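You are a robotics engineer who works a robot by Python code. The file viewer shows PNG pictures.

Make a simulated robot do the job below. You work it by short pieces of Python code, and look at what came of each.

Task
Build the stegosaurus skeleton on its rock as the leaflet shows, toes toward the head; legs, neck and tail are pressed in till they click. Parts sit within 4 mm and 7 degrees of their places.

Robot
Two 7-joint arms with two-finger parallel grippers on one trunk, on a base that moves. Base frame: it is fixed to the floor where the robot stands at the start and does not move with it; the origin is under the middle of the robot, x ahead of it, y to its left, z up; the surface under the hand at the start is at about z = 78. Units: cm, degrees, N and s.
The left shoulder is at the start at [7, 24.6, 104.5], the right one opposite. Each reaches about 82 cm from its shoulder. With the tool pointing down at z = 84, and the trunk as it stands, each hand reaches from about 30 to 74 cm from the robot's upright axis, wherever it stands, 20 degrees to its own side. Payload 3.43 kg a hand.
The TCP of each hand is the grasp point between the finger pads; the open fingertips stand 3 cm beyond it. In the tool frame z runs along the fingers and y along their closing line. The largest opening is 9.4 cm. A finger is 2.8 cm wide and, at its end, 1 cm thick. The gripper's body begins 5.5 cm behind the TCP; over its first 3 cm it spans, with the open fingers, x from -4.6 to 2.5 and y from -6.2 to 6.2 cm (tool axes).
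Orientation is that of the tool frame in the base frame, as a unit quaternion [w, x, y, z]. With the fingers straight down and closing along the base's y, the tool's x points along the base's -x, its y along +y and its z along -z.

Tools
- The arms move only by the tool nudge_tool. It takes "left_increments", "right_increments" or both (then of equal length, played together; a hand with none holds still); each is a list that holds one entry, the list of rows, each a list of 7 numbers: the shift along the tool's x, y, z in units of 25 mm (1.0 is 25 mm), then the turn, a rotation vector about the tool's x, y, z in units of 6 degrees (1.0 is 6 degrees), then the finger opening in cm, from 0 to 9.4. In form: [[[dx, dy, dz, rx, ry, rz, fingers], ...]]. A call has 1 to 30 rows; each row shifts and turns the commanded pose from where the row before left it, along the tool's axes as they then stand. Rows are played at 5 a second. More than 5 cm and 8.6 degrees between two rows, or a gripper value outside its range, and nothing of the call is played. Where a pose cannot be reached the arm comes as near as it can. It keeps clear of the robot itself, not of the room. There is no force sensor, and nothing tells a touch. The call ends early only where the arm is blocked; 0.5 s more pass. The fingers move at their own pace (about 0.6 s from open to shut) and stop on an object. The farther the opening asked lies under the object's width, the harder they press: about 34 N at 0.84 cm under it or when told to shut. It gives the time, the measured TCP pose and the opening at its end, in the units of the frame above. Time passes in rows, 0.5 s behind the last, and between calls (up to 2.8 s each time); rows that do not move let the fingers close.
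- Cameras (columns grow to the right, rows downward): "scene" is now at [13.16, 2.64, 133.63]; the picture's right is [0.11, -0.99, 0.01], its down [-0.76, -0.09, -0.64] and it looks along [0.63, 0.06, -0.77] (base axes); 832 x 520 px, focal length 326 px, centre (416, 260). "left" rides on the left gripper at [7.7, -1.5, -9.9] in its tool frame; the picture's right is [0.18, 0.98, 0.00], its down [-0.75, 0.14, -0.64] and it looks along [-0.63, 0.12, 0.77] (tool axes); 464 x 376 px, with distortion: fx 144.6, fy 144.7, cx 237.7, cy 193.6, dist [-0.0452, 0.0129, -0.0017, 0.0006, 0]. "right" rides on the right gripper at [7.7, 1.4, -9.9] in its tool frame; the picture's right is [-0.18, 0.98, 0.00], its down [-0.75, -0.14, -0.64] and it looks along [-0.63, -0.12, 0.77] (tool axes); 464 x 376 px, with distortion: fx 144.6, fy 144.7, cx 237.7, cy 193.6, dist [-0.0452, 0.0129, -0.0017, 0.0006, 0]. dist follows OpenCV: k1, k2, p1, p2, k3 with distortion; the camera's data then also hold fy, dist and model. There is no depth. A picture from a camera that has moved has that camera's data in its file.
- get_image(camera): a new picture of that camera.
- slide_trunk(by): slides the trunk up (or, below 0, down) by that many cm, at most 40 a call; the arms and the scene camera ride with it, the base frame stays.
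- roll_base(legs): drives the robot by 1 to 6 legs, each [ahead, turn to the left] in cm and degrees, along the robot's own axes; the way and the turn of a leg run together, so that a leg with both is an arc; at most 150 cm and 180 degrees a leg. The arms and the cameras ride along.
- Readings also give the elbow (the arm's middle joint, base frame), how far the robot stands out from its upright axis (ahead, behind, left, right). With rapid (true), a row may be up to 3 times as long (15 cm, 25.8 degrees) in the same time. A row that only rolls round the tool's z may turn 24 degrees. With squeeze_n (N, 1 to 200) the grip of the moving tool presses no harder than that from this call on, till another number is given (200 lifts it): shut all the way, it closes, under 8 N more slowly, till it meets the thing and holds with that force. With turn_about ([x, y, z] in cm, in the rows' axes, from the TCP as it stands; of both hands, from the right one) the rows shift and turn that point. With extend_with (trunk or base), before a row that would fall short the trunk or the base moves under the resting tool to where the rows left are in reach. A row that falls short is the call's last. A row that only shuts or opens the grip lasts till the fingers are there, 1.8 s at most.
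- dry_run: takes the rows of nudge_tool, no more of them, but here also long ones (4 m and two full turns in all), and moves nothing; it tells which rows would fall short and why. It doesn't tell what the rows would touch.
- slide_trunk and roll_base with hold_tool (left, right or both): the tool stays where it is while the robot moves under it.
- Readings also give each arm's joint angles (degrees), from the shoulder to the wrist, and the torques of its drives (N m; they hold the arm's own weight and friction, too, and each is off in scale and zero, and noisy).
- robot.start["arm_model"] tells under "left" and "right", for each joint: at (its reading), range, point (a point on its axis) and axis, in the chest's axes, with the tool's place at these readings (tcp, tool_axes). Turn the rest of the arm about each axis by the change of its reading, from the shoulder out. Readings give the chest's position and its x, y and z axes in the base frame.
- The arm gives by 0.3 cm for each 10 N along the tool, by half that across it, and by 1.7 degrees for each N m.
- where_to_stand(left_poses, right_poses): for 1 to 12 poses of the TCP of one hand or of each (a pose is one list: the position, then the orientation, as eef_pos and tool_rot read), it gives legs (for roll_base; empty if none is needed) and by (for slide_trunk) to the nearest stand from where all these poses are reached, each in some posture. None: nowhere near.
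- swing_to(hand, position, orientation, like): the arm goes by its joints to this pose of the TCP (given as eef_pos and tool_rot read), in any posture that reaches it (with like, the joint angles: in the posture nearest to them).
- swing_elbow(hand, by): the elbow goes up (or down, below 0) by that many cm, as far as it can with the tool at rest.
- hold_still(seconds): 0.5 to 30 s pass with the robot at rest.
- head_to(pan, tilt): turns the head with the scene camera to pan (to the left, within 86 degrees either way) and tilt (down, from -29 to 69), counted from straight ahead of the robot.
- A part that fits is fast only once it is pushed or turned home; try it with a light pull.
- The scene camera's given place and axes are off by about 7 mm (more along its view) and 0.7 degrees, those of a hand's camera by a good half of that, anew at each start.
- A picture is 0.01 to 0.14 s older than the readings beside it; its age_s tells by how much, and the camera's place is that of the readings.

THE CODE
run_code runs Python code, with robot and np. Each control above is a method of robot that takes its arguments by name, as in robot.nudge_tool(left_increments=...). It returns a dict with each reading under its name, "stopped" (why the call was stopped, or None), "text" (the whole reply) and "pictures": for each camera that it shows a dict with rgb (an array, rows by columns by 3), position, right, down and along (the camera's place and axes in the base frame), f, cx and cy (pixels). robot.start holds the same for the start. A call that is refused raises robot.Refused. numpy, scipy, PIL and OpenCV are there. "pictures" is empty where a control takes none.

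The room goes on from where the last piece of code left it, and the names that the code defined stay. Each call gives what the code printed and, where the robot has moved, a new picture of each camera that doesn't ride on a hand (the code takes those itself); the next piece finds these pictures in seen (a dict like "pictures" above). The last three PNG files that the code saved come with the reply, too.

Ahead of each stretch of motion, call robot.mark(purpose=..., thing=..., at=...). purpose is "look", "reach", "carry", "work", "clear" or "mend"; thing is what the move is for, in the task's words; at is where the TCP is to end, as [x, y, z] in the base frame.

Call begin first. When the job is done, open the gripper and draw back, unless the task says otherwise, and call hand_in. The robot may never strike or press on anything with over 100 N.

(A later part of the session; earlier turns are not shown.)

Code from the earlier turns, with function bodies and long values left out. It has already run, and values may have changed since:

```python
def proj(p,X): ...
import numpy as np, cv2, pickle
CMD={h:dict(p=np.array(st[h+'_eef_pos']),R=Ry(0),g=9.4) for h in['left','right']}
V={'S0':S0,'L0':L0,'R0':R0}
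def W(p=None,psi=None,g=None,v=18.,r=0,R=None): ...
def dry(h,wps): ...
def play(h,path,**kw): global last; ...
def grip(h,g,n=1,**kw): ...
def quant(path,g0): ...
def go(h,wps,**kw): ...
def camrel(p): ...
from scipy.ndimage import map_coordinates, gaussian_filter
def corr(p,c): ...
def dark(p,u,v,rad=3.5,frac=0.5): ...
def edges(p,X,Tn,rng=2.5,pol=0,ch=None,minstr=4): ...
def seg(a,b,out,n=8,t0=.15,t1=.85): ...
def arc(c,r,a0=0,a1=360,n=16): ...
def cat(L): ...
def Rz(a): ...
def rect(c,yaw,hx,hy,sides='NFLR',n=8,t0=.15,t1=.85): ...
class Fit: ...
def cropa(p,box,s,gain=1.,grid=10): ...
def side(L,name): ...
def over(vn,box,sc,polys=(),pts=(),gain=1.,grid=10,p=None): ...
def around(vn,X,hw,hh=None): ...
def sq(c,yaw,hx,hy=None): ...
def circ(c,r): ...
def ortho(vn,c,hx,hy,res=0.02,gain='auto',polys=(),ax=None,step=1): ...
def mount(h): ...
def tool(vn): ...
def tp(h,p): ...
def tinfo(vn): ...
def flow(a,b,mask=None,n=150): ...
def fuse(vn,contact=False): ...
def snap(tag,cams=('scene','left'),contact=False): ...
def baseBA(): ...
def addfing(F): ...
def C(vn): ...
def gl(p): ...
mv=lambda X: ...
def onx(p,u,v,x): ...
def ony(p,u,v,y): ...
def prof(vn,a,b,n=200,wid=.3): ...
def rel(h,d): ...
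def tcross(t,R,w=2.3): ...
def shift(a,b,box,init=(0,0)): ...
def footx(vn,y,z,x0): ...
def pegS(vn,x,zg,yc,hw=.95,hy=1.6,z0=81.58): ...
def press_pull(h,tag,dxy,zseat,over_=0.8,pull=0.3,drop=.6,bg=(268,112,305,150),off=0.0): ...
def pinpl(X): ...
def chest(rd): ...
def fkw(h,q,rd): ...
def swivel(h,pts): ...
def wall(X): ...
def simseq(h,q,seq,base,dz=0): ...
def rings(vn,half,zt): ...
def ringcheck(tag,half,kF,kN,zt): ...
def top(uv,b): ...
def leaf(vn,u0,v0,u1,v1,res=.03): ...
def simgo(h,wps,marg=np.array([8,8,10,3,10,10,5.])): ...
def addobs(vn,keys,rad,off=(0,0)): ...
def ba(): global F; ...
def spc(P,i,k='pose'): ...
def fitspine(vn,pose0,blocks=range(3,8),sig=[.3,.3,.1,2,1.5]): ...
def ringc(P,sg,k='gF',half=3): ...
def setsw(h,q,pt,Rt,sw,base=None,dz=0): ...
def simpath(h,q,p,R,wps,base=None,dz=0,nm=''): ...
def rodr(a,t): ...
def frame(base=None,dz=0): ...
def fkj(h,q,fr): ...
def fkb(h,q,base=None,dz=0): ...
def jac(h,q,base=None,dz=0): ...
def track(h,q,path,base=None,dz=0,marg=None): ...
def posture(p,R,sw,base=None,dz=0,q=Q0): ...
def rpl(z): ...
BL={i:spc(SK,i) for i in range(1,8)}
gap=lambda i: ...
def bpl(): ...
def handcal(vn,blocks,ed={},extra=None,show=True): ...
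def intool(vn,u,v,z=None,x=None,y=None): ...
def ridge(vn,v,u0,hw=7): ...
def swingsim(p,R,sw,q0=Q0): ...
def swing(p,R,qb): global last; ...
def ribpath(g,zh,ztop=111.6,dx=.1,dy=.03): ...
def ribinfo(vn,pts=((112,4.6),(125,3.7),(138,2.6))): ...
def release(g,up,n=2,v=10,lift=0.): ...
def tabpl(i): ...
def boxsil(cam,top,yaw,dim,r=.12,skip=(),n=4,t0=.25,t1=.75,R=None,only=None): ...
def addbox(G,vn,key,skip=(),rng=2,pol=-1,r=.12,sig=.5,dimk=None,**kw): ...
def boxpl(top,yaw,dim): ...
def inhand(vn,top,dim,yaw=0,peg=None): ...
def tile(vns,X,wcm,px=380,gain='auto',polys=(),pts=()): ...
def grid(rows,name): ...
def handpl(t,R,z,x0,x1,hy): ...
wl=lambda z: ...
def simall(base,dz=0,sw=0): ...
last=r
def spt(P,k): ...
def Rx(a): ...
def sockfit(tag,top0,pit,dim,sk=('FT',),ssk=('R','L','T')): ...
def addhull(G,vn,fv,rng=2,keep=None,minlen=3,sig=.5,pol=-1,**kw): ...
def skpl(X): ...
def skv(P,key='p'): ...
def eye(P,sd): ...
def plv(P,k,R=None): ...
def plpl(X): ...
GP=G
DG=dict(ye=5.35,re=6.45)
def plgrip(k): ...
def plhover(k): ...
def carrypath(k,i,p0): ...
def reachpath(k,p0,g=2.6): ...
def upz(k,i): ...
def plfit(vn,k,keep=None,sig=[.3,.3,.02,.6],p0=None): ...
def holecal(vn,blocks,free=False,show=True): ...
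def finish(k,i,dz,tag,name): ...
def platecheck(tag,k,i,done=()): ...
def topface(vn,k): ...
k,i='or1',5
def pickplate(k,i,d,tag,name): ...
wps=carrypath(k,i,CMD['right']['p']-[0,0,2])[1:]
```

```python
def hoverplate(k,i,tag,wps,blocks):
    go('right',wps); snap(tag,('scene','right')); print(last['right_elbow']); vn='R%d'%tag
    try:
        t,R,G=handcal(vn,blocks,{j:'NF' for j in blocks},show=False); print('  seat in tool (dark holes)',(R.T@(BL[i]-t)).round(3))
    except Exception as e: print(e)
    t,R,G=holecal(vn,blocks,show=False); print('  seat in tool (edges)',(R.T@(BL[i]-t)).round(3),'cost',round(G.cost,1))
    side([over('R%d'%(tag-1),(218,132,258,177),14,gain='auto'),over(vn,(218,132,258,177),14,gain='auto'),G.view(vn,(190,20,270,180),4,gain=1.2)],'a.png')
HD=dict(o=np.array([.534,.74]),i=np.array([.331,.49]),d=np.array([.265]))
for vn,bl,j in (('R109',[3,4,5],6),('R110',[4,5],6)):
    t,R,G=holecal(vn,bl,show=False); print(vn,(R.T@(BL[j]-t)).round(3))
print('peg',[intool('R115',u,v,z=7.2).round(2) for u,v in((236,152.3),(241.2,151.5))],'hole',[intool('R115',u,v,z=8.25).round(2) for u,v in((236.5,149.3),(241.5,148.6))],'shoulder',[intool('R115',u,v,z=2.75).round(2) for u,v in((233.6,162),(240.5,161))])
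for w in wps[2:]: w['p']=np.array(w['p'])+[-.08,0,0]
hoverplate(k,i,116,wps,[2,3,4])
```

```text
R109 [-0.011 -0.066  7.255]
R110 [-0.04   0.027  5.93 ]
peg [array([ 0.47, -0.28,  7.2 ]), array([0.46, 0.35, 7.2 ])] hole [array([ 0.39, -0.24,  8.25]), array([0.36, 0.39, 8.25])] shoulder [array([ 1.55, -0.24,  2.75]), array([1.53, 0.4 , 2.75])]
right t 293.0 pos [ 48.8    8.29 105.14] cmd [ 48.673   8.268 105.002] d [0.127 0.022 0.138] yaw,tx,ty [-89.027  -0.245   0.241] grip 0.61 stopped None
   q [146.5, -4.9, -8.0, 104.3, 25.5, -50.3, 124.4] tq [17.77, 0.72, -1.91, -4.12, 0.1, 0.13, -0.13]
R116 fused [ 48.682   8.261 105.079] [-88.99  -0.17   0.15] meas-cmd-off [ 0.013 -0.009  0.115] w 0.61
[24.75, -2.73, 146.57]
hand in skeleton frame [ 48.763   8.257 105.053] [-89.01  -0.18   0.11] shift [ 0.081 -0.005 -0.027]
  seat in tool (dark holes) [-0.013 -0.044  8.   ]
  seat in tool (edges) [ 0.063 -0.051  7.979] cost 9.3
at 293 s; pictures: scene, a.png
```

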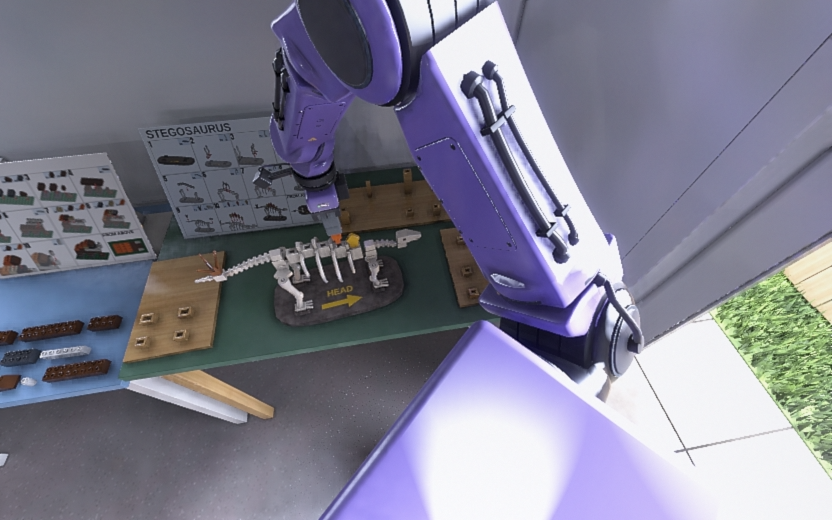

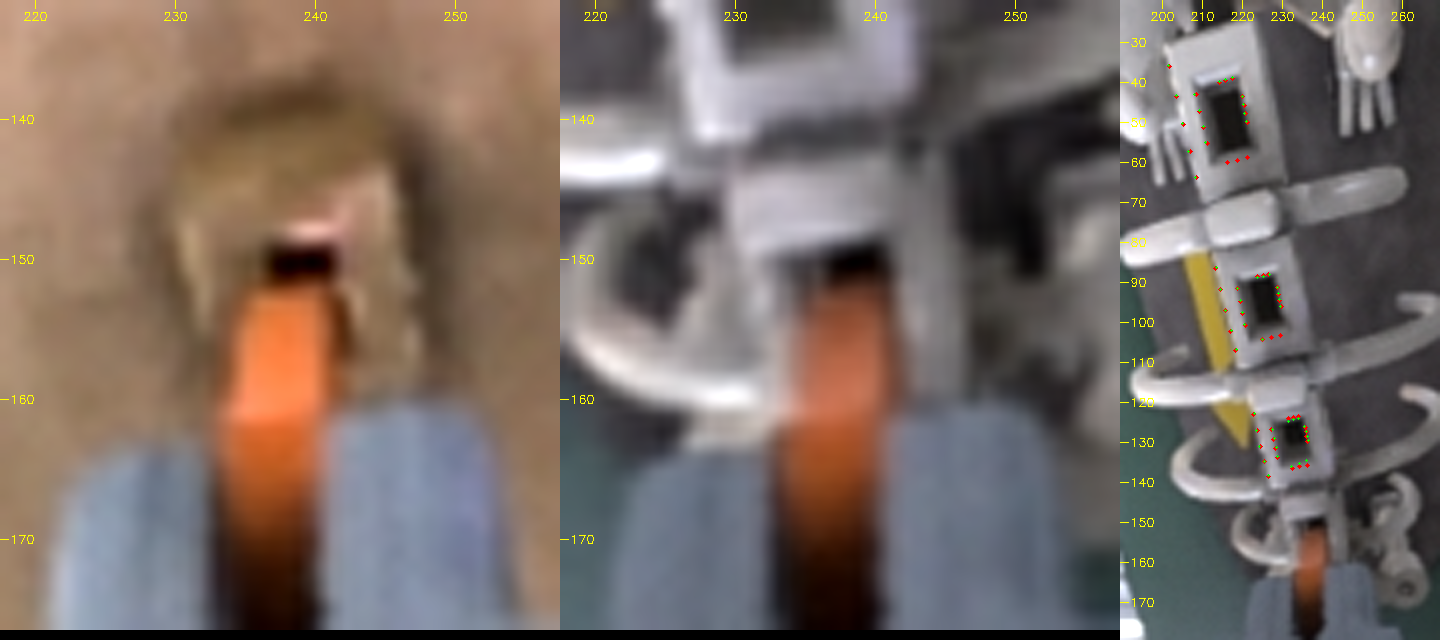

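```python
def insert(k,i,d,tag,blocks,dz=1.5):
    tq0=np.array(last['right_joint torques'])
    go('right',[W(rel('right',(d[0],d[1],-.45)),v=2,r=.15),W(rel('right',(d[0],d[1],-dz)),v=1.6)]); snap(tag,('scene','right'),contact=True); vn='R%d'%tag
    print('torque change',(np.array(last['right_joint torques'])-tq0).round(2))
    if blocks:
        t,R,G=holecal(vn,blocks,show=False); print('  seat in tool (edges)',(R.T@(BL[i]-t)).round(3))
    side([over(v_,(218,132,258,177),14,gain='auto') for v_ in ('R%d'%(tag-1),vn)]+[over('S%d'%tag,around('S%d'%tag,BL[i]+[0,0,2],22),14)],'a.png')
insert(k,i,(-.06,.05),117,[3,4])
```

```text
right t 294.2 pos [ 48.62   8.24 104.16] cmd [ 48.613   8.318 103.502] d [ 0.007 -0.078  0.658] yaw,tx,ty [-88.865   0.003  -0.324] grip 0.61 stopped None
   q [145.1, -5.0, -7.8, 104.4, 25.3, -48.2, 123.6] tq [13.24, 0.53, -0.87, -1.45, 0.12, -0.06, -0.14]
R117 fused [ 48.608   8.298 104.099] [-88.95   0.03  -0.29] meas-cmd-off [-0.005 -0.02   0.596] w 0.61
torque change [-4.53 -0.19  1.04  2.67  0.02 -0.19 -0.01]
  seat in tool (edges) [-0.1    0.016  7.082]
at 294 s; pictures: scene, a.png
```

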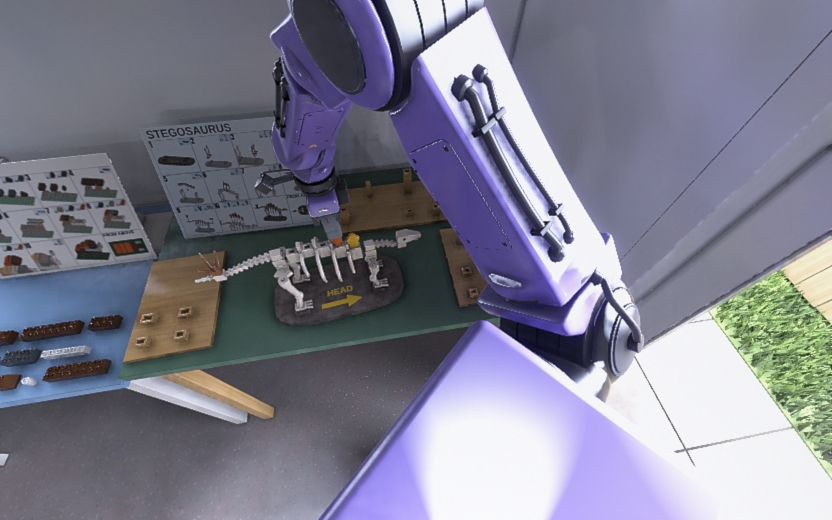

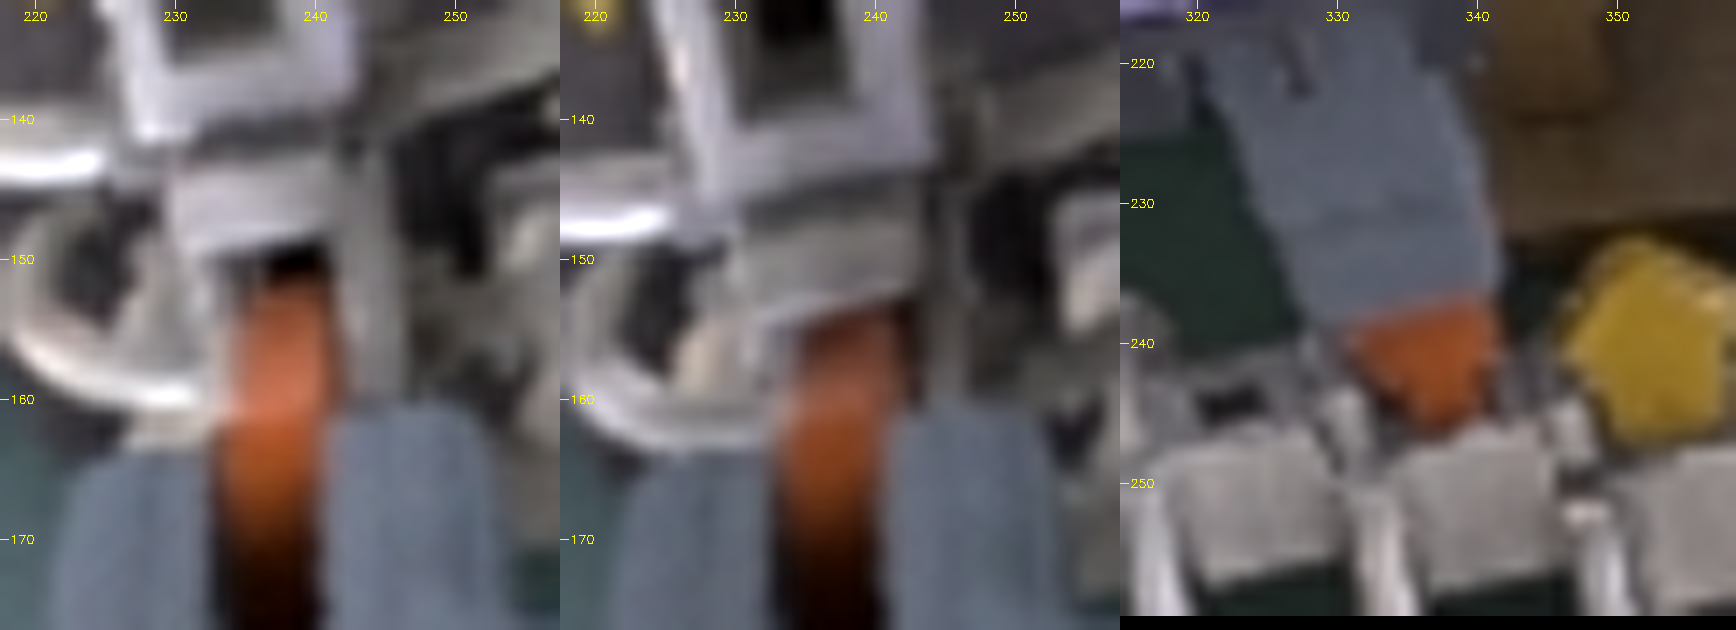

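```python
for vn,bl,j in (('R116',[3,4],5),('R116',[2,3,4],5),('R117',[3,4],5),('R117',[2,3,4],5),('R109',[4,5],6),('R109',[3,4,5],6),('R110',[4,5],6),('R110',[3,4,5],6)):
    t,R,G=holecal(vn,bl,show=False); print(vn,bl,(R.T@(BL[j]-t)).round(3),round(G.cost,1))
print('spine',shift('S116','S117',(288,238,325,285)),'rock',shift('S116','S117',(318,283,365,312)))
side([over(vn,(322,228,352,256),22) for vn in ('S116','S117')]+[over('S109',(338,228,368,256),22)],'a.png')
```

```text
R116 [3, 4] [ 0.037 -0.062  8.098] 6.3
R116 [2, 3, 4] [ 0.063 -0.051  7.979] 9.3
R117 [3, 4] [-0.1    0.016  7.082] 7.2
R117 [2, 3, 4] [-0.004  0.035  6.882] 24.9
R109 [4, 5] [-0.019 -0.066  7.297] 4.6
R109 [3, 4, 5] [-0.011 -0.066  7.255] 10.2
R110 [4, 5] [-0.04   0.027  5.93 ] 4.2
R110 [3, 4, 5] [-0.028  0.031  5.889] 7.7
spine (array([-0.02, -0.12], dtype=float32), 0.995) rock (array([-0.06, -0.17], dtype=float32), 0.998)
at 294 s; pictures: a.png
```

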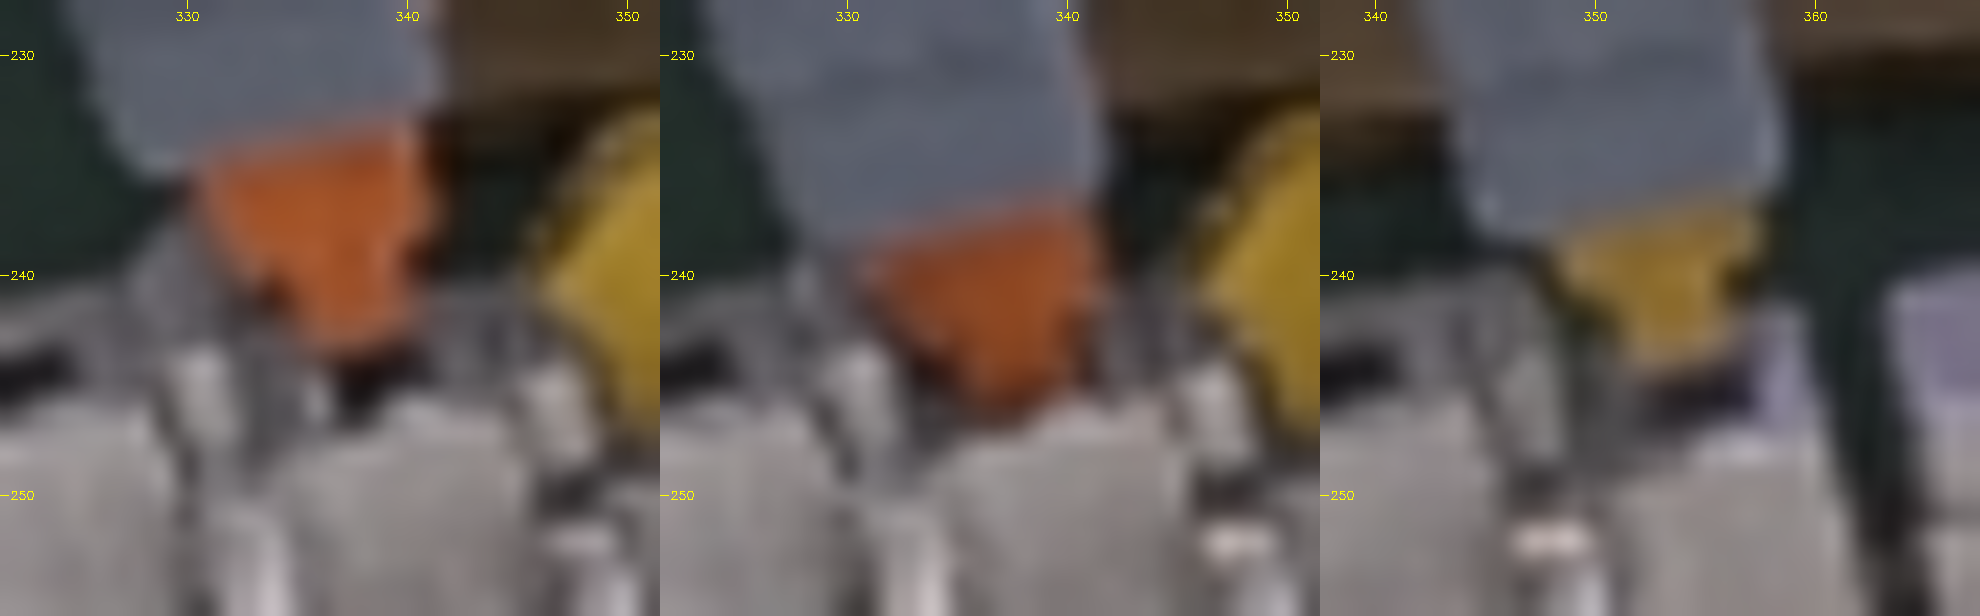

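```python
def scenecal(vn,blocks):
    G=Fit(); G.par('v'+vn,np.zeros(6),[.2,.2,.01,.01,.01,.01]); p=C(vn)
    for j in blocks: G.pt(vn,lambda P,j=j:BL[j]-[0,0,.13],*dark(V[vn],*proj(p,BL[j]-[0,0,.13])[0],2.8),.2)
    G.solve(); return G.cam(vn),G
def plateY(vn,k,i,zbase,blocks,hs=(-.8,-.5,.4,.7,1.0,1.3)):
    p,G=scenecal(vn,blocks); rgb=V[vn]['rgb'].astype(float); sat=rgb[...,0]-rgb[...,2]; out=[]
    for h in hs:
        ys=np.linspace(-1.7,1.7,171); X=np.array([[BL[i][0],BL[i][1]+y,zbase+h] for y in ys]); uv=proj(p,X); s=map_coordinates(sat,[uv[:,1],uv[:,0]],order=3)
        th=(s[50:120].max()+8)/2; j=s[50:120].argmax()+50; a=j; b=j
        while a>0 and s[a]>th: a-=1
        while b<170 and s[b]>th: b+=1
        out.append(((ys[a]+ys[b])/2,ys[b]-ys[a]))
    print(vn,'centre',np.round([o[0] for o in out],2),'width',np.round([o[1] for o in out],2),'cam',G.P['v'+vn][:2].round(2))
plateY('S109','ye1',6,BL[6][2]+2.0,[2,3,4,5]); plateY('S110','ye1',6,BL[6][2]+.55,[2,3,4,5],hs=(.2,.5,.8,1.1)); plateY('S112','ye1',6,BL[6][2],[2,3,4,5],hs=(.3,.6,.9,1.2,2.5,2.8))
plateY('S116','or1',5,BL[5][2]+2.0,[2,3,4]); plateY('S117','or1',5,BL[5][2]+1.05,[2,3,4])
```

```text
S109 centre [ 0.01  0.   -0.01 -0.03 -0.05 -0.5 ] width [1.02 1.16 1.82 1.74 1.34 0.  ] cam [-0.04  0.02]
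S110 centre [ 0.1   0.08 -0.26 -0.3 ] width [1.64 1.6  0.52 0.  ] cam [-0.06  0.03]
S112 centre [0.06 0.06 0.04 0.03 0.02 0.02] width [1.92 1.96 2.   2.1  2.6  2.48] cam [-0.01  0.01]
S116 centre [ 0.04  0.03 -0.02 -0.02 -0.03 -0.04] width [1.12 1.26 1.92 2.   2.06 2.04] cam [-0.05 -0.02]
S117 centre [ 0.13  0.12  0.09  0.1   0.08 -0.02] width [1.18 1.36 1.94 2.   1.96 1.64] cam [-0.03 -0.01]
at 294 s; pictures: none, as the robot has not moved
```

```python
robot.mark(purpose='mend',thing='orange plate',at=[48.62,8.2,103.1])
go('right',[W(rel('right',(0,-.02,.3)),v=1.0,r=.1),W(rel('right',(0,-.12,.3)),v=.3),W(rel('right',(0,-.12,0)),v=1.0)]); snap(118,('scene','right'),contact=True)
t,R,G=holecal('R118',[3,4],show=False); print('  seat in tool (edges)',(R.T@(BL[i]-t)).round(3))
plateY('S118','or1',5,V['R118']['tm'][2]-6.0,[2,3,4],hs=(.1,.4,.7,1.0,1.3))
side([over(v_,(218,132,258,177),14,gain='auto') for v_ in ('R117','R118')]+[over('S118',around('S118',BL[i]+[0,0,2],22),14)],'a.png')
```

```text
right t 296.3 pos [ 48.72   8.13 103.44] cmd [ 48.613   8.198 103.502] d [ 0.107 -0.068 -0.062] yaw,tx,ty [-89.028  -0.162  -0.001] grip 0.61 stopped None
   q [144.8, -4.7, -7.9, 104.7, 25.3, -47.6, 123.1] tq [17.26, 1.28, -2.14, -3.3, -0.14, -0.1, -0.15]
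R118 fused [ 48.596   8.141 103.587] [-89.02  -0.09   0.  ] meas-cmd-off [-0.017 -0.057  0.084] w 0.61
  seat in tool (edges) [0.012 0.003 6.535]
S118 centre [ 0.02  0.01  0.   -0.02 -0.07] width [1.8  1.9  1.96 1.96 1.86] cam [-0.11  0.  ]
at 296 s; pictures: scene, a.png
```

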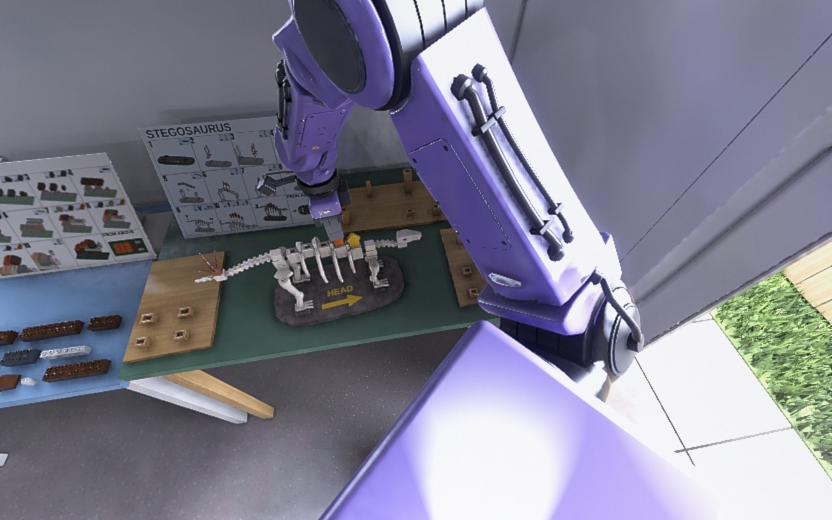

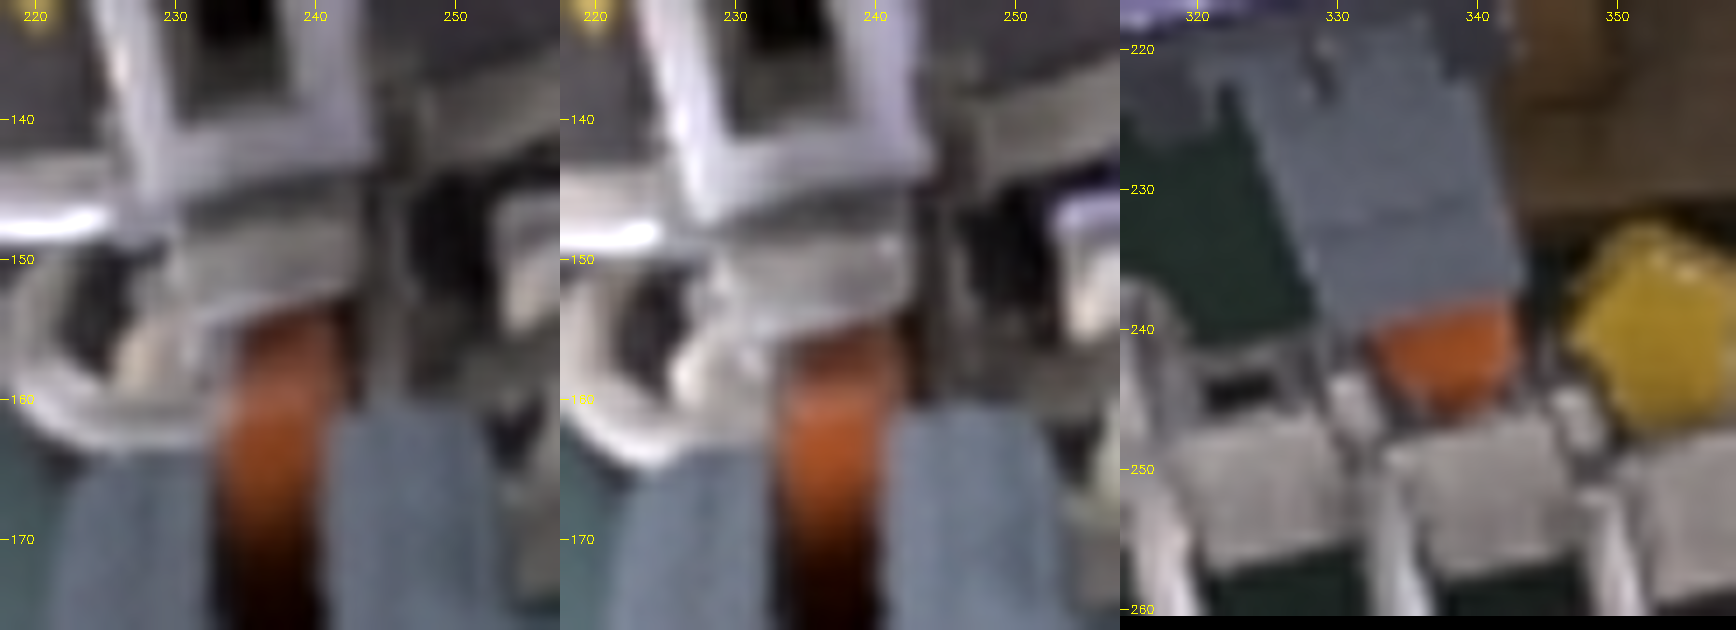

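```python
robot.mark(purpose='carry',thing='orange plate',at=[48.62,8.2,103.05])
finish(k,i,.45,119,'orange plate'); platecheck(119,k,i)
k2='red'; wps=reachpath(k2,CMD['right']['p']); simpath('right',np.array(last['right_joint angles']),CMD['right']['p'],CMD['right']['R'],wps); print([np.round(w['p'],1) for w in wps]); dry('right',wps+[W(plgrip(k2),v=6)])
```

```text
right t 297.1 pos [ 48.5    8.15 103.23] cmd [ 48.613   8.198 103.052] d [-0.113 -0.048  0.178] yaw,tx,ty [-89.028  -0.162  -0.001] grip 0.61 stopped None
   q [144.2, -4.7, -7.9, 104.7, 25.2, -46.9, 122.8] tq [16.52, 1.24, -1.91, -3.67, -0.03, -0.1, -0.13]
right t 299.1 pos [ 48.63   8.04 107.21] cmd [ 48.613   8.198 107.117] d [ 0.017 -0.158  0.093] yaw,tx,ty [-89.028  -0.162  -0.001] grip 2.63 stopped None
   q [149.5, -5.3, -8.4, 104.7, 26.3, -53.3, 125.2] tq [17.51, 1.06, -1.99, -4.71, 0.12, 0.03, -0.06]
R119 fused [ 48.596   8.143 107.133] [-89.02  -0.12  -0.01] meas-cmd-off [-0.025 -0.082  0.024] w 2.63
vs seat [-0.17 -0.14 -0.13  0.71] [0.22 0.06 0.27 2.93]
         n18 q [163.  45. -62. 112.  -1. -24.  73.] j1max 165 j2min -6 |j6|min 24 j7max 125 j4max 131 elb [ 31. -28. 141.] sw 3 d 42.3 wall 11.0
[array([ 43. ,   5.7, 107.1]), array([ 43.2, -35.8,  95.8]), array([ 43.2, -35.8,  92.3])]
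22 rows: every row is in reach
at 299 s; pictures: scene, a.png
```

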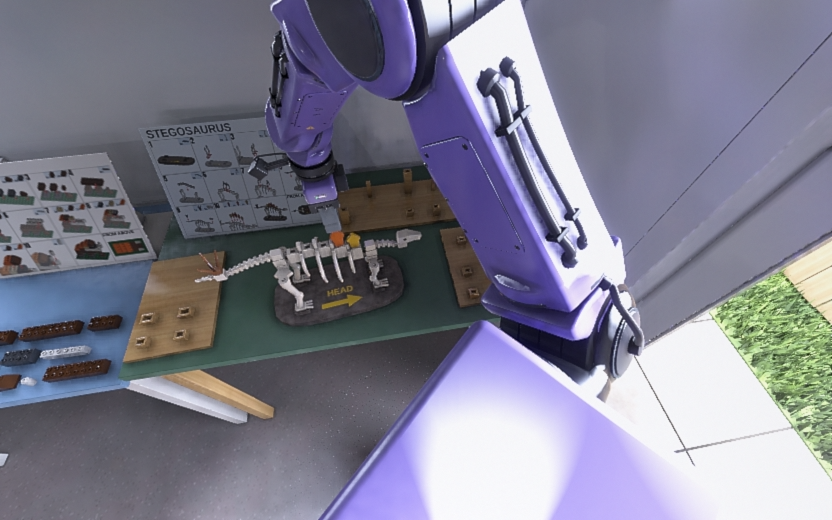

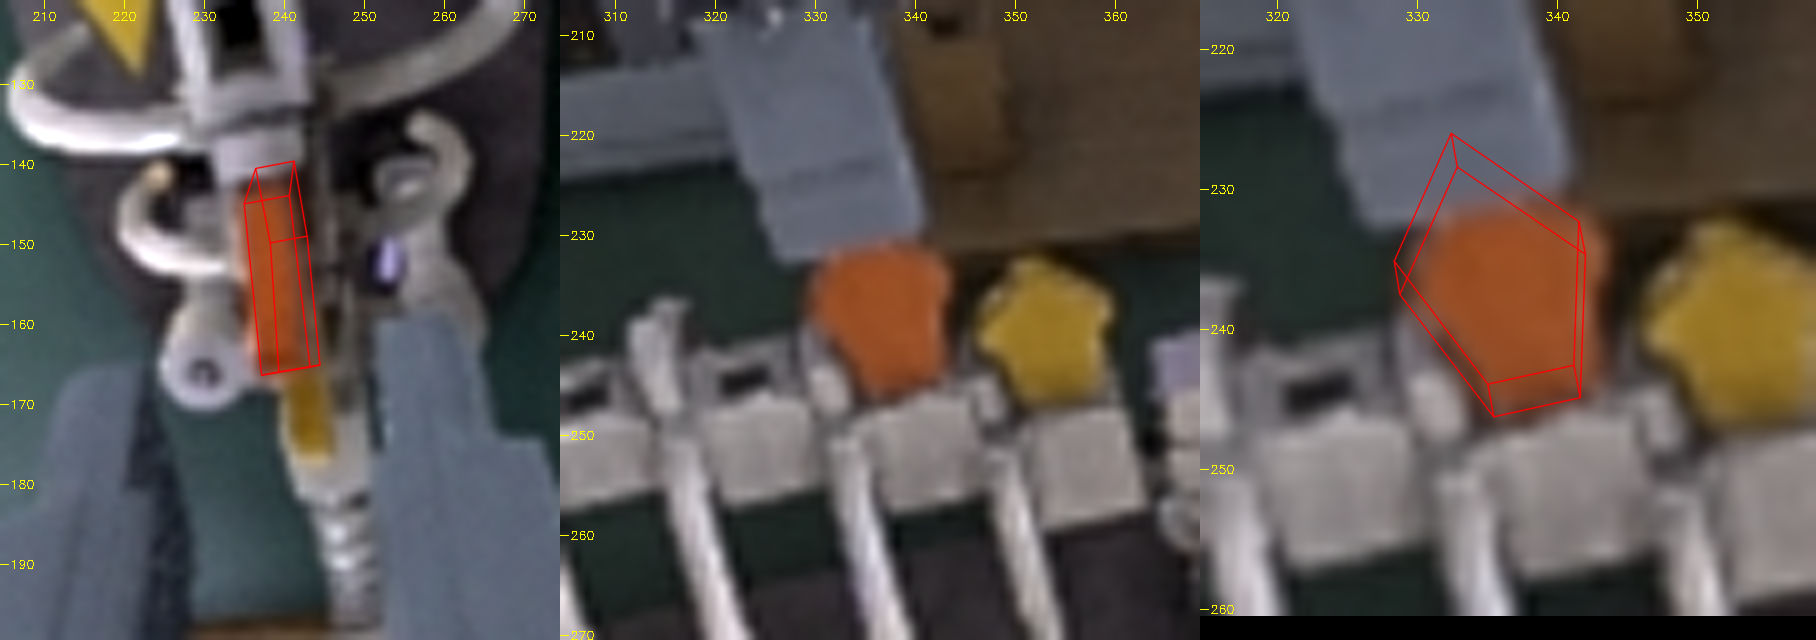

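```python
k,i='red',4
def reachpath2(k,p0):
    h=plhover(k)
    return [W((43.0,p0[1]-2.5,p0[2]),g=2.6,v=16,r=4),W((42.5,-14,98.5),v=22,r=8),W(np.r_[h[:2],h[2]+2.2],-95.6,v=20,r=2.2),W(h,v=8)]
wps=reachpath2(k,CMD['right']['p']); simpath('right',np.array(last['right_joint angles']),CMD['right']['p'],CMD['right']['R'],wps); dry('right',wps)
robot.mark(purpose='reach',thing='red plate',at=[float(x) for x in plgrip(k).round(2)])
go('right',wps); snap(120,('scene','right')); print(last['right_elbow'],wall(np.array(last['right_elbow'])),topface('R120',k))
side([over('R120',(205,110,275,190),10,polys=plpl(plv(GP.P,k)),gain='auto'),over('R120',(205,110,275,190),10,gain='auto')],'a.png')
```

```text
n19 q [162.  45. -62. 112.   0. -24.  72.] j1max 164 j2min -6 |j6|min 22 j7max 125 j4max 132 elb [ 31. -28. 141.] sw 2 d 42.3 wall 11.1
19 rows: every row is in reach
right t 303.5 pos [ 43.25 -35.84  92.51] cmd [ 43.246 -35.753  92.297] d [ 0.004 -0.087  0.213] yaw,tx,ty [-95.592   0.17    0.154] grip 2.63 stopped None
   q [160.8, 44.4, -61.8, 111.2, 4.4, -24.8, 68.6] tq [7.4, -12.68, -0.55, -1.89, 0.01, 0.18, -0.12]
R120 fused [ 43.189 -35.768  92.381] [-95.7    0.2    0.15] meas-cmd-off [-0.086 -0.024  0.125] w 2.63
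[29.85, -28.46, 141.24] [13.74] [0.026 0.016 0.023]
at 303 s; pictures: scene, a.png
```

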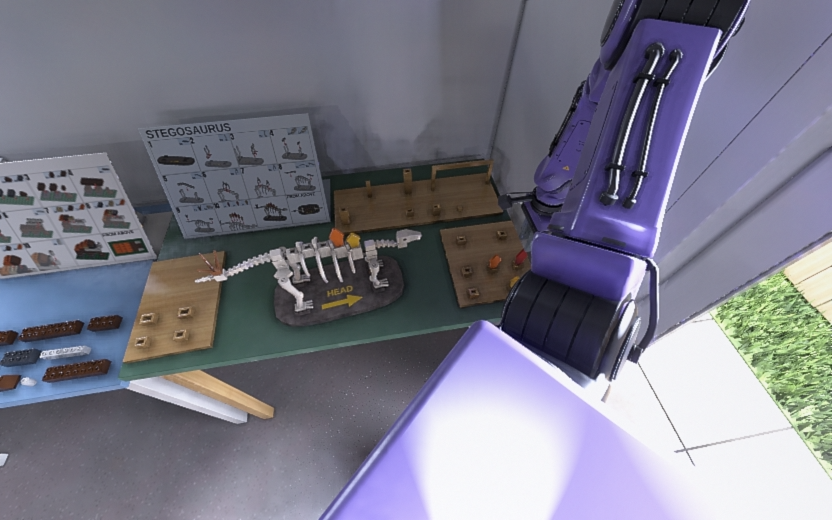

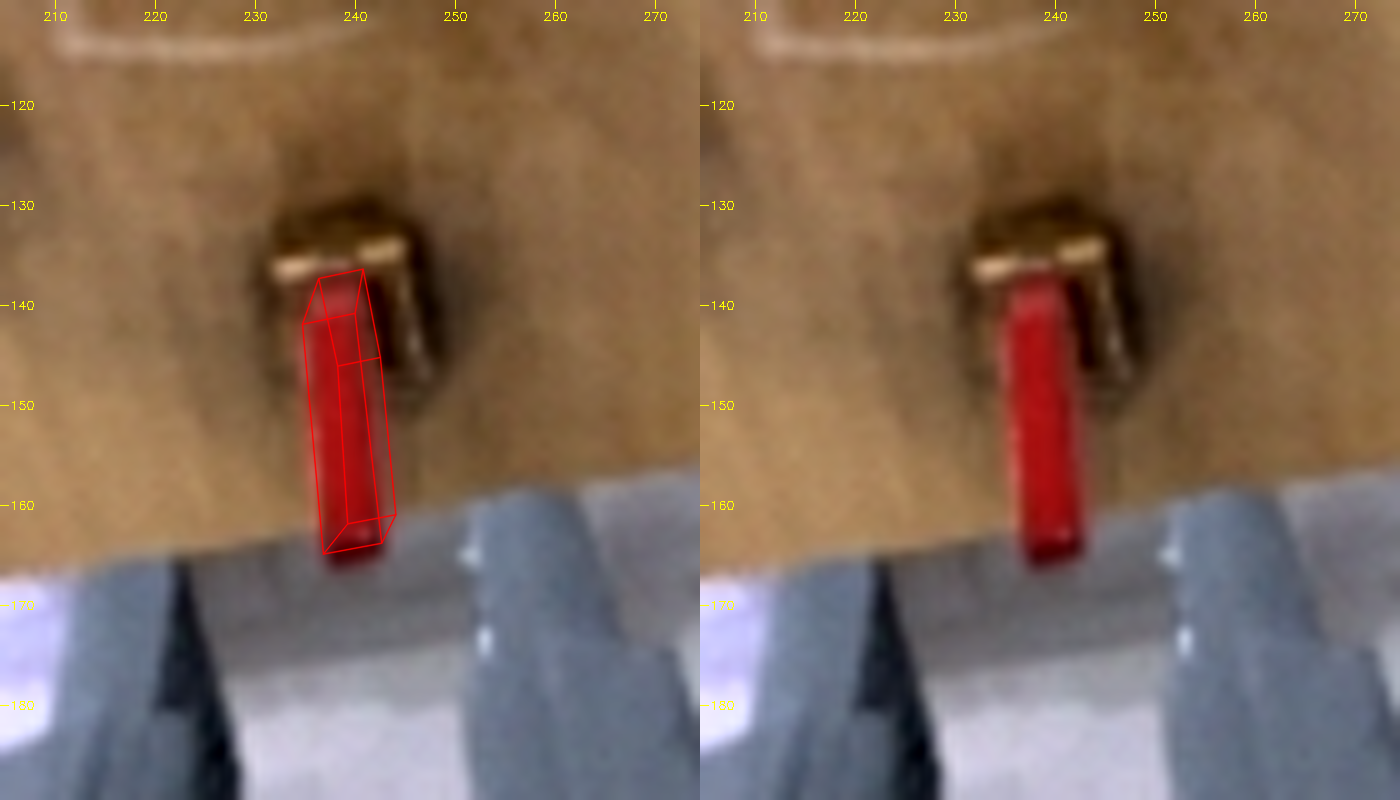

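```python
DG['re']=7.35; DG['or']=6.0
pickplate(k,i,(.04,0),121,'red plate')
def carrypath2(k,i,p0):
    zs=BL[i][2]+DG[k[:2]]; x,y=BL[i][0]-.07,BL[i][1]-.06; zt=zs+4.6
    return [W(p0+[0,1,5.5],v=12,r=3.5),W((42.5,-14,100),v=20,r=9),W((42.5,y-5,zt),v=20,r=6),W((x,y,zt),-89.1,v=14,r=1.5),W((x,y,zs+2.0),v=6)]
wps=carrypath2(k,i,CMD['right']['p']); simpath('right',np.array(last['right_joint angles']),CMD['right']['p'],CMD['right']['R'],wps); print([np.round(w['p'],1) for w in wps]); dry('right',wps)
```

```text
right t 305.0 pos [ 43.18 -35.83  88.04] cmd [ 43.286 -35.753  87.9  ] d [-0.106 -0.077  0.14 ] yaw,tx,ty [-95.592   0.17    0.154] grip 2.63 stopped None
   q [154.7, 51.4, -57.5, 107.1, 3.0, -20.2, 67.6] tq [7.85, -11.76, -0.69, -1.62, -0.01, 0.16, -0.15]
R121 fused [ 43.247 -35.767  87.937] [-95.61   0.26   0.18] meas-cmd-off [-0.059 -0.022  0.056] w 2.63
right t 306.1 pos [ 43.15 -35.8   88.08] cmd [ 43.286 -35.753  87.9  ] d [-0.136 -0.047  0.18 ] yaw,tx,ty [-95.753  -0.008  -0.162] grip 0.62 stopped None
   q [154.8, 51.2, -57.6, 107.5, 2.8, -19.4, 67.4] tq [6.89, -12.12, -0.51, -1.1, 0.04, 0.11, -0.09]
R122 fused [ 43.199 -35.76   88.015] [-95.72  -0.    -0.16] meas-cmd-off [-0.131 -0.011  0.172] w 0.62
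right t 307.4 pos [ 43.27 -35.88  89.9 ] cmd [ 43.286 -35.753  89.9  ] d [-0.016 -0.127  0.   ] yaw,tx,ty [-95.753  -0.008  -0.162] grip 0.62 stopped None
   q [157.3, 48.0, -59.5, 109.4, 4.1, -21.5, 67.4] tq [7.67, -12.61, -0.61, -1.8, 0.1, -0.01, -0.06]
R123 fused [ 43.285 -35.818  89.927] [-95.73   0.01  -0.14] meas-cmd-off [-0.002 -0.099  0.041] w 0.62
         n23 q [147. -11.  -8. 100.  33. -57. 126.] j1max 162 j2min -12 |j6|min 22 j7max 128 j4max 132 elb [ 24.   0. 146.] sw -13 d 44.7 wall 11.4
[array([ 43.3, -34.8,  95.4]), array([ 42.5, -14. , 100. ]), array([ 42.5,   6.4, 110.2]), array([ 48.6,  11.4, 110.2]), array([ 48.6,  11.4, 107.6])]
23 rows: every row is in reach
at 307 s; pictures: scene, a.png
```

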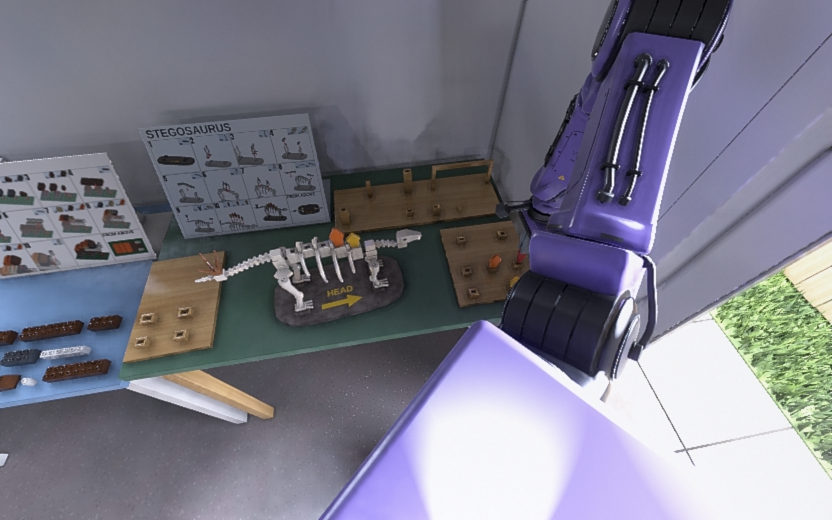

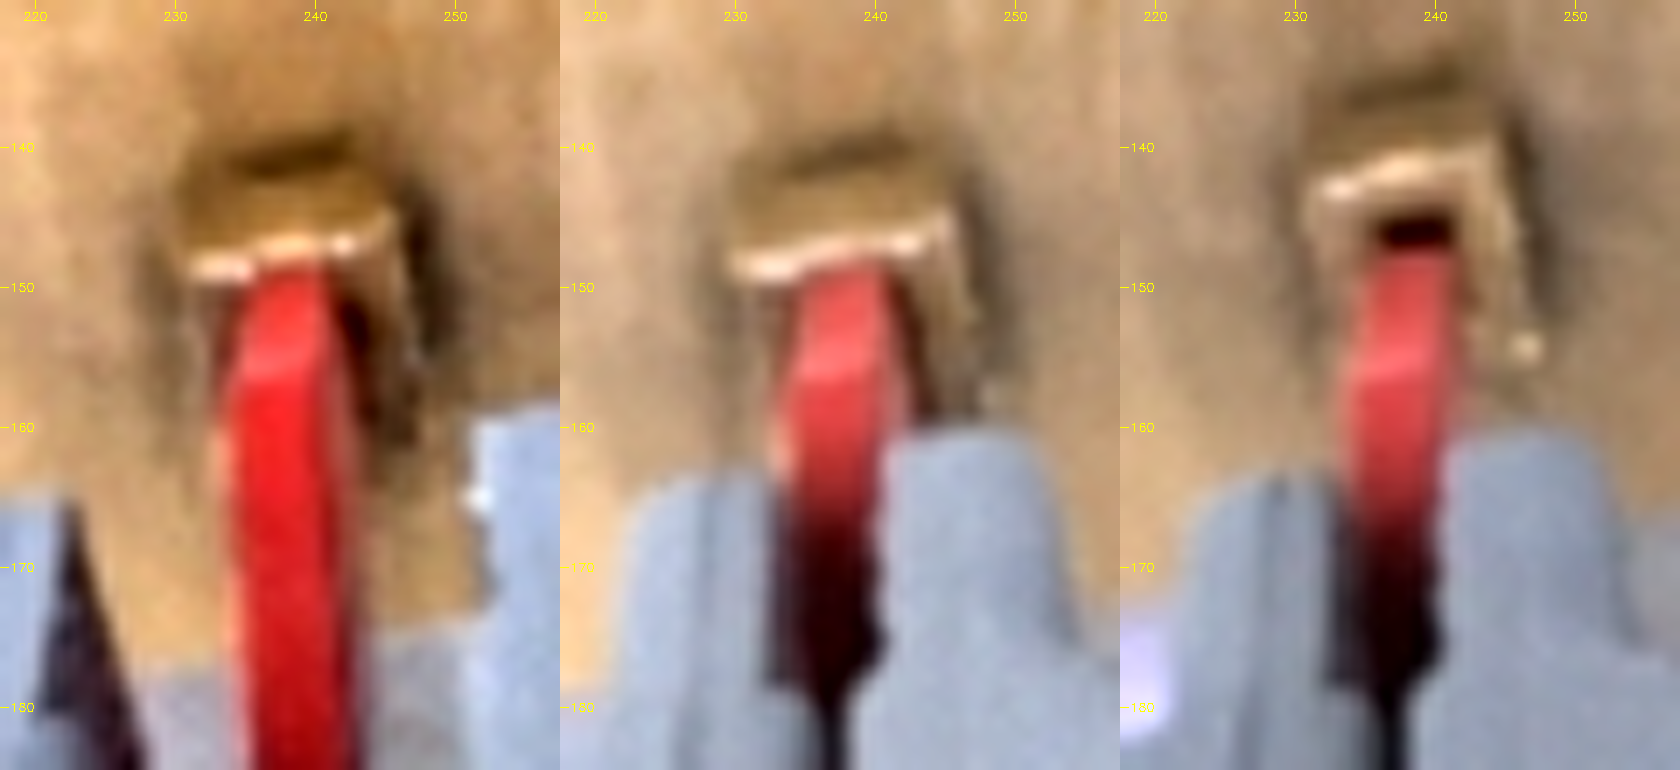

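```python
def carrypath2(k,i,p0):
    zs=BL[i][2]+DG[k[:2]]; x,y=BL[i][0]-.07,BL[i][1]-.06; zt=zs+4.6
    return [W(p0+[0,1,6.5],v=12,r=3.5),W((42.2,-14,100.5),v=20,r=9),W((42.2,y-3,zt),v=20,r=6),W((x,y,zt),-89.1,v=14,r=1.5),W((x,y,zs+2.0),v=6)]
wps=carrypath2(k,i,CMD['right']['p']); simpath('right',np.array(last['right_joint angles']),CMD['right']['p'],CMD['right']['R'],wps)
print('peg',[intool('R123',u,v,z=8.65).round(2) for u,v in((236.2,147.8),(241.1,147.1))],'hole',[intool('R123',u,v,z=9.6).round(2) for u,v in((236,145.1),(241.2,144.3))])
hoverplate(k,i,124,wps,[2,3])
plateY('S124','red',4,V['R124']['tm'][2]-7.45,[2,3])
```

```text
n23 q [147. -11.  -8. 100.  33. -57. 126.] j1max 163 j2min -13 |j6|min 22 j7max 129 j4max 133 elb [ 24.   0. 146.] sw -13 d 44.7 wall 11.4
peg [array([ 0.43, -0.28,  8.65]), array([0.4 , 0.36, 8.65])] hole [array([ 0.41, -0.32,  9.6 ]), array([0.39, 0.38, 9.6 ])]
right t 312.4 pos [ 48.61  11.28 107.83] cmd [ 48.585  11.355 107.6  ] d [ 0.025 -0.075  0.23 ] yaw,tx,ty [-89.19    0.16    0.325] grip 0.62 stopped None
   q [147.4, -10.2, -8.2, 100.3, 32.9, -57.3, 126.5] tq [17.96, 1.66, -2.18, -4.5, 0.04, 0.17, -0.14]
R124 fused [ 48.548  11.336 107.68 ] [-89.2    0.15   0.29] meas-cmd-off [-0.055 -0.028  0.119] w 0.62
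[23.01, -0.51, 146.78]
hand in skeleton frame [ 48.596  11.359 107.627] [-89.2    0.16   0.27] shift [ 0.048  0.022 -0.052]
  seat in tool (dark holes) [0.029 0.103 9.377]
  seat in tool (edges) [0.094 0.113 9.356] cost 3.3
S124 centre [-0.01 -0.01 -0.04 -0.05 -0.02 -0.01] width [1.14 1.34 1.88 1.94 2.04 2.14] cam [-0.13  0.02]
at 312 s; pictures: scene, a.png
```

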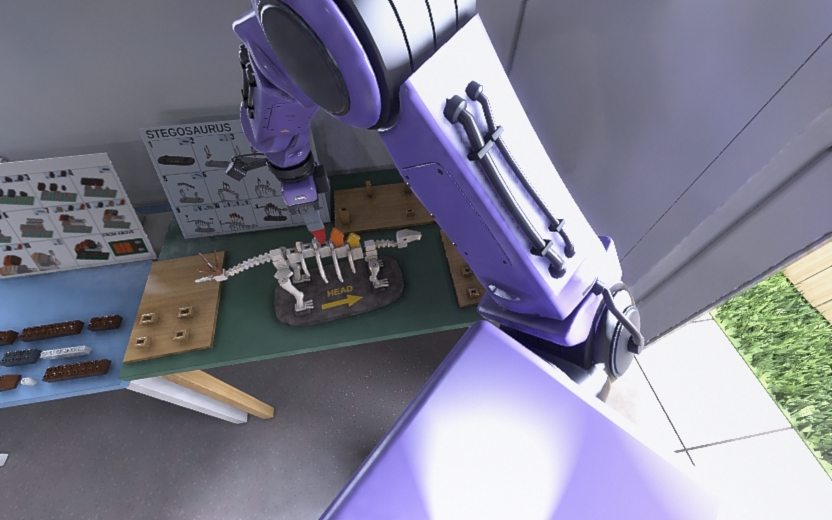

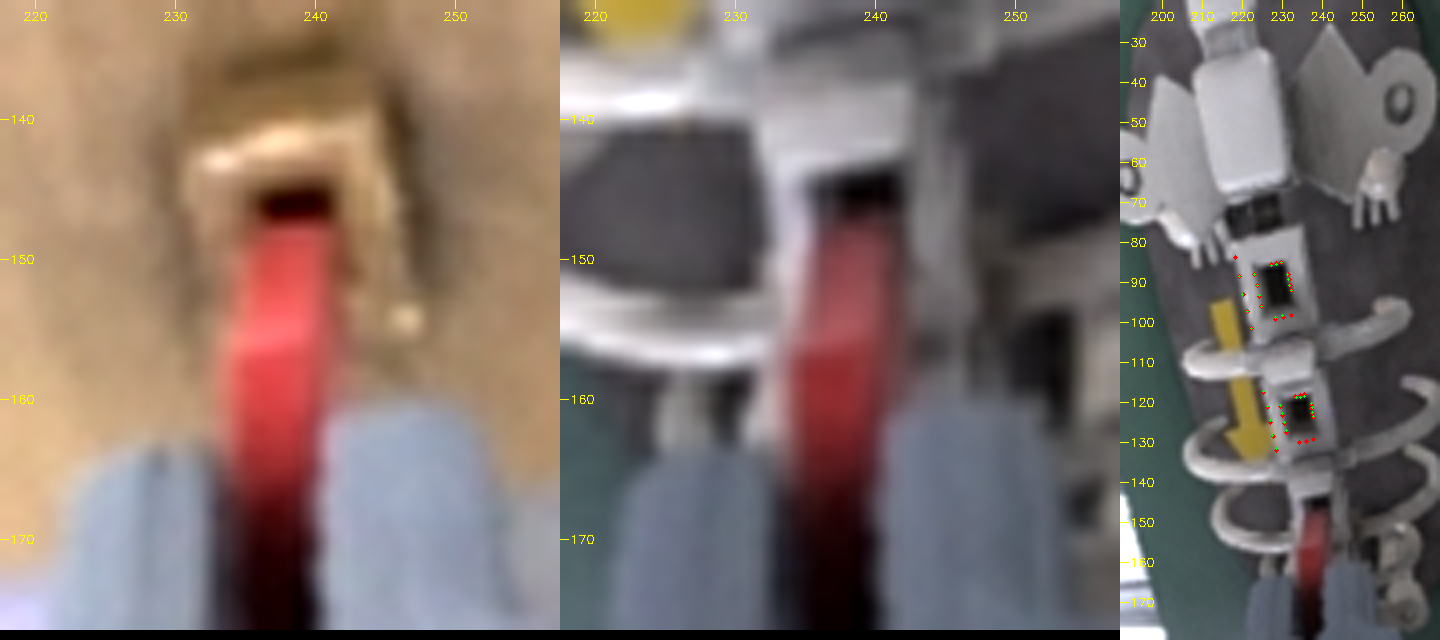

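```python
insert(k,i,(.08,.02),125,[2,3],dz=1.35); plateY('S125','red',4,V['R125']['tm'][2]-7.45,[2,3],hs=(.1,.4,.7,1.0,1.3))
```

```text
right t 313.8 pos [ 48.56  11.26 106.77] cmd [ 48.665  11.375 106.25 ] d [-0.105 -0.115  0.52 ] yaw,tx,ty [-89.027   0.244  -0.079] grip 0.62 stopped None
   q [145.8, -10.0, -8.2, 100.2, 32.7, -55.4, 125.5] tq [14.73, 2.47, -2.53, -2.92, -0.1, 0.07, -0.15]
R125 fused [ 48.485  11.296 106.665] [-89.09   0.3   -0.06] meas-cmd-off [-0.18  -0.079  0.415] w 0.62
torque change [-3.23  0.81 -0.35  1.58 -0.14 -0.1  -0.01]
  seat in tool (edges) [ 0.027 -0.047  8.48 ]
S125 centre [ 0.04  0.03  0.01  0.   -0.01] width [1.72 1.86 1.94 2.   2.06] cam [-0.13  0.01]
at 314 s; pictures: scene, a.png
```

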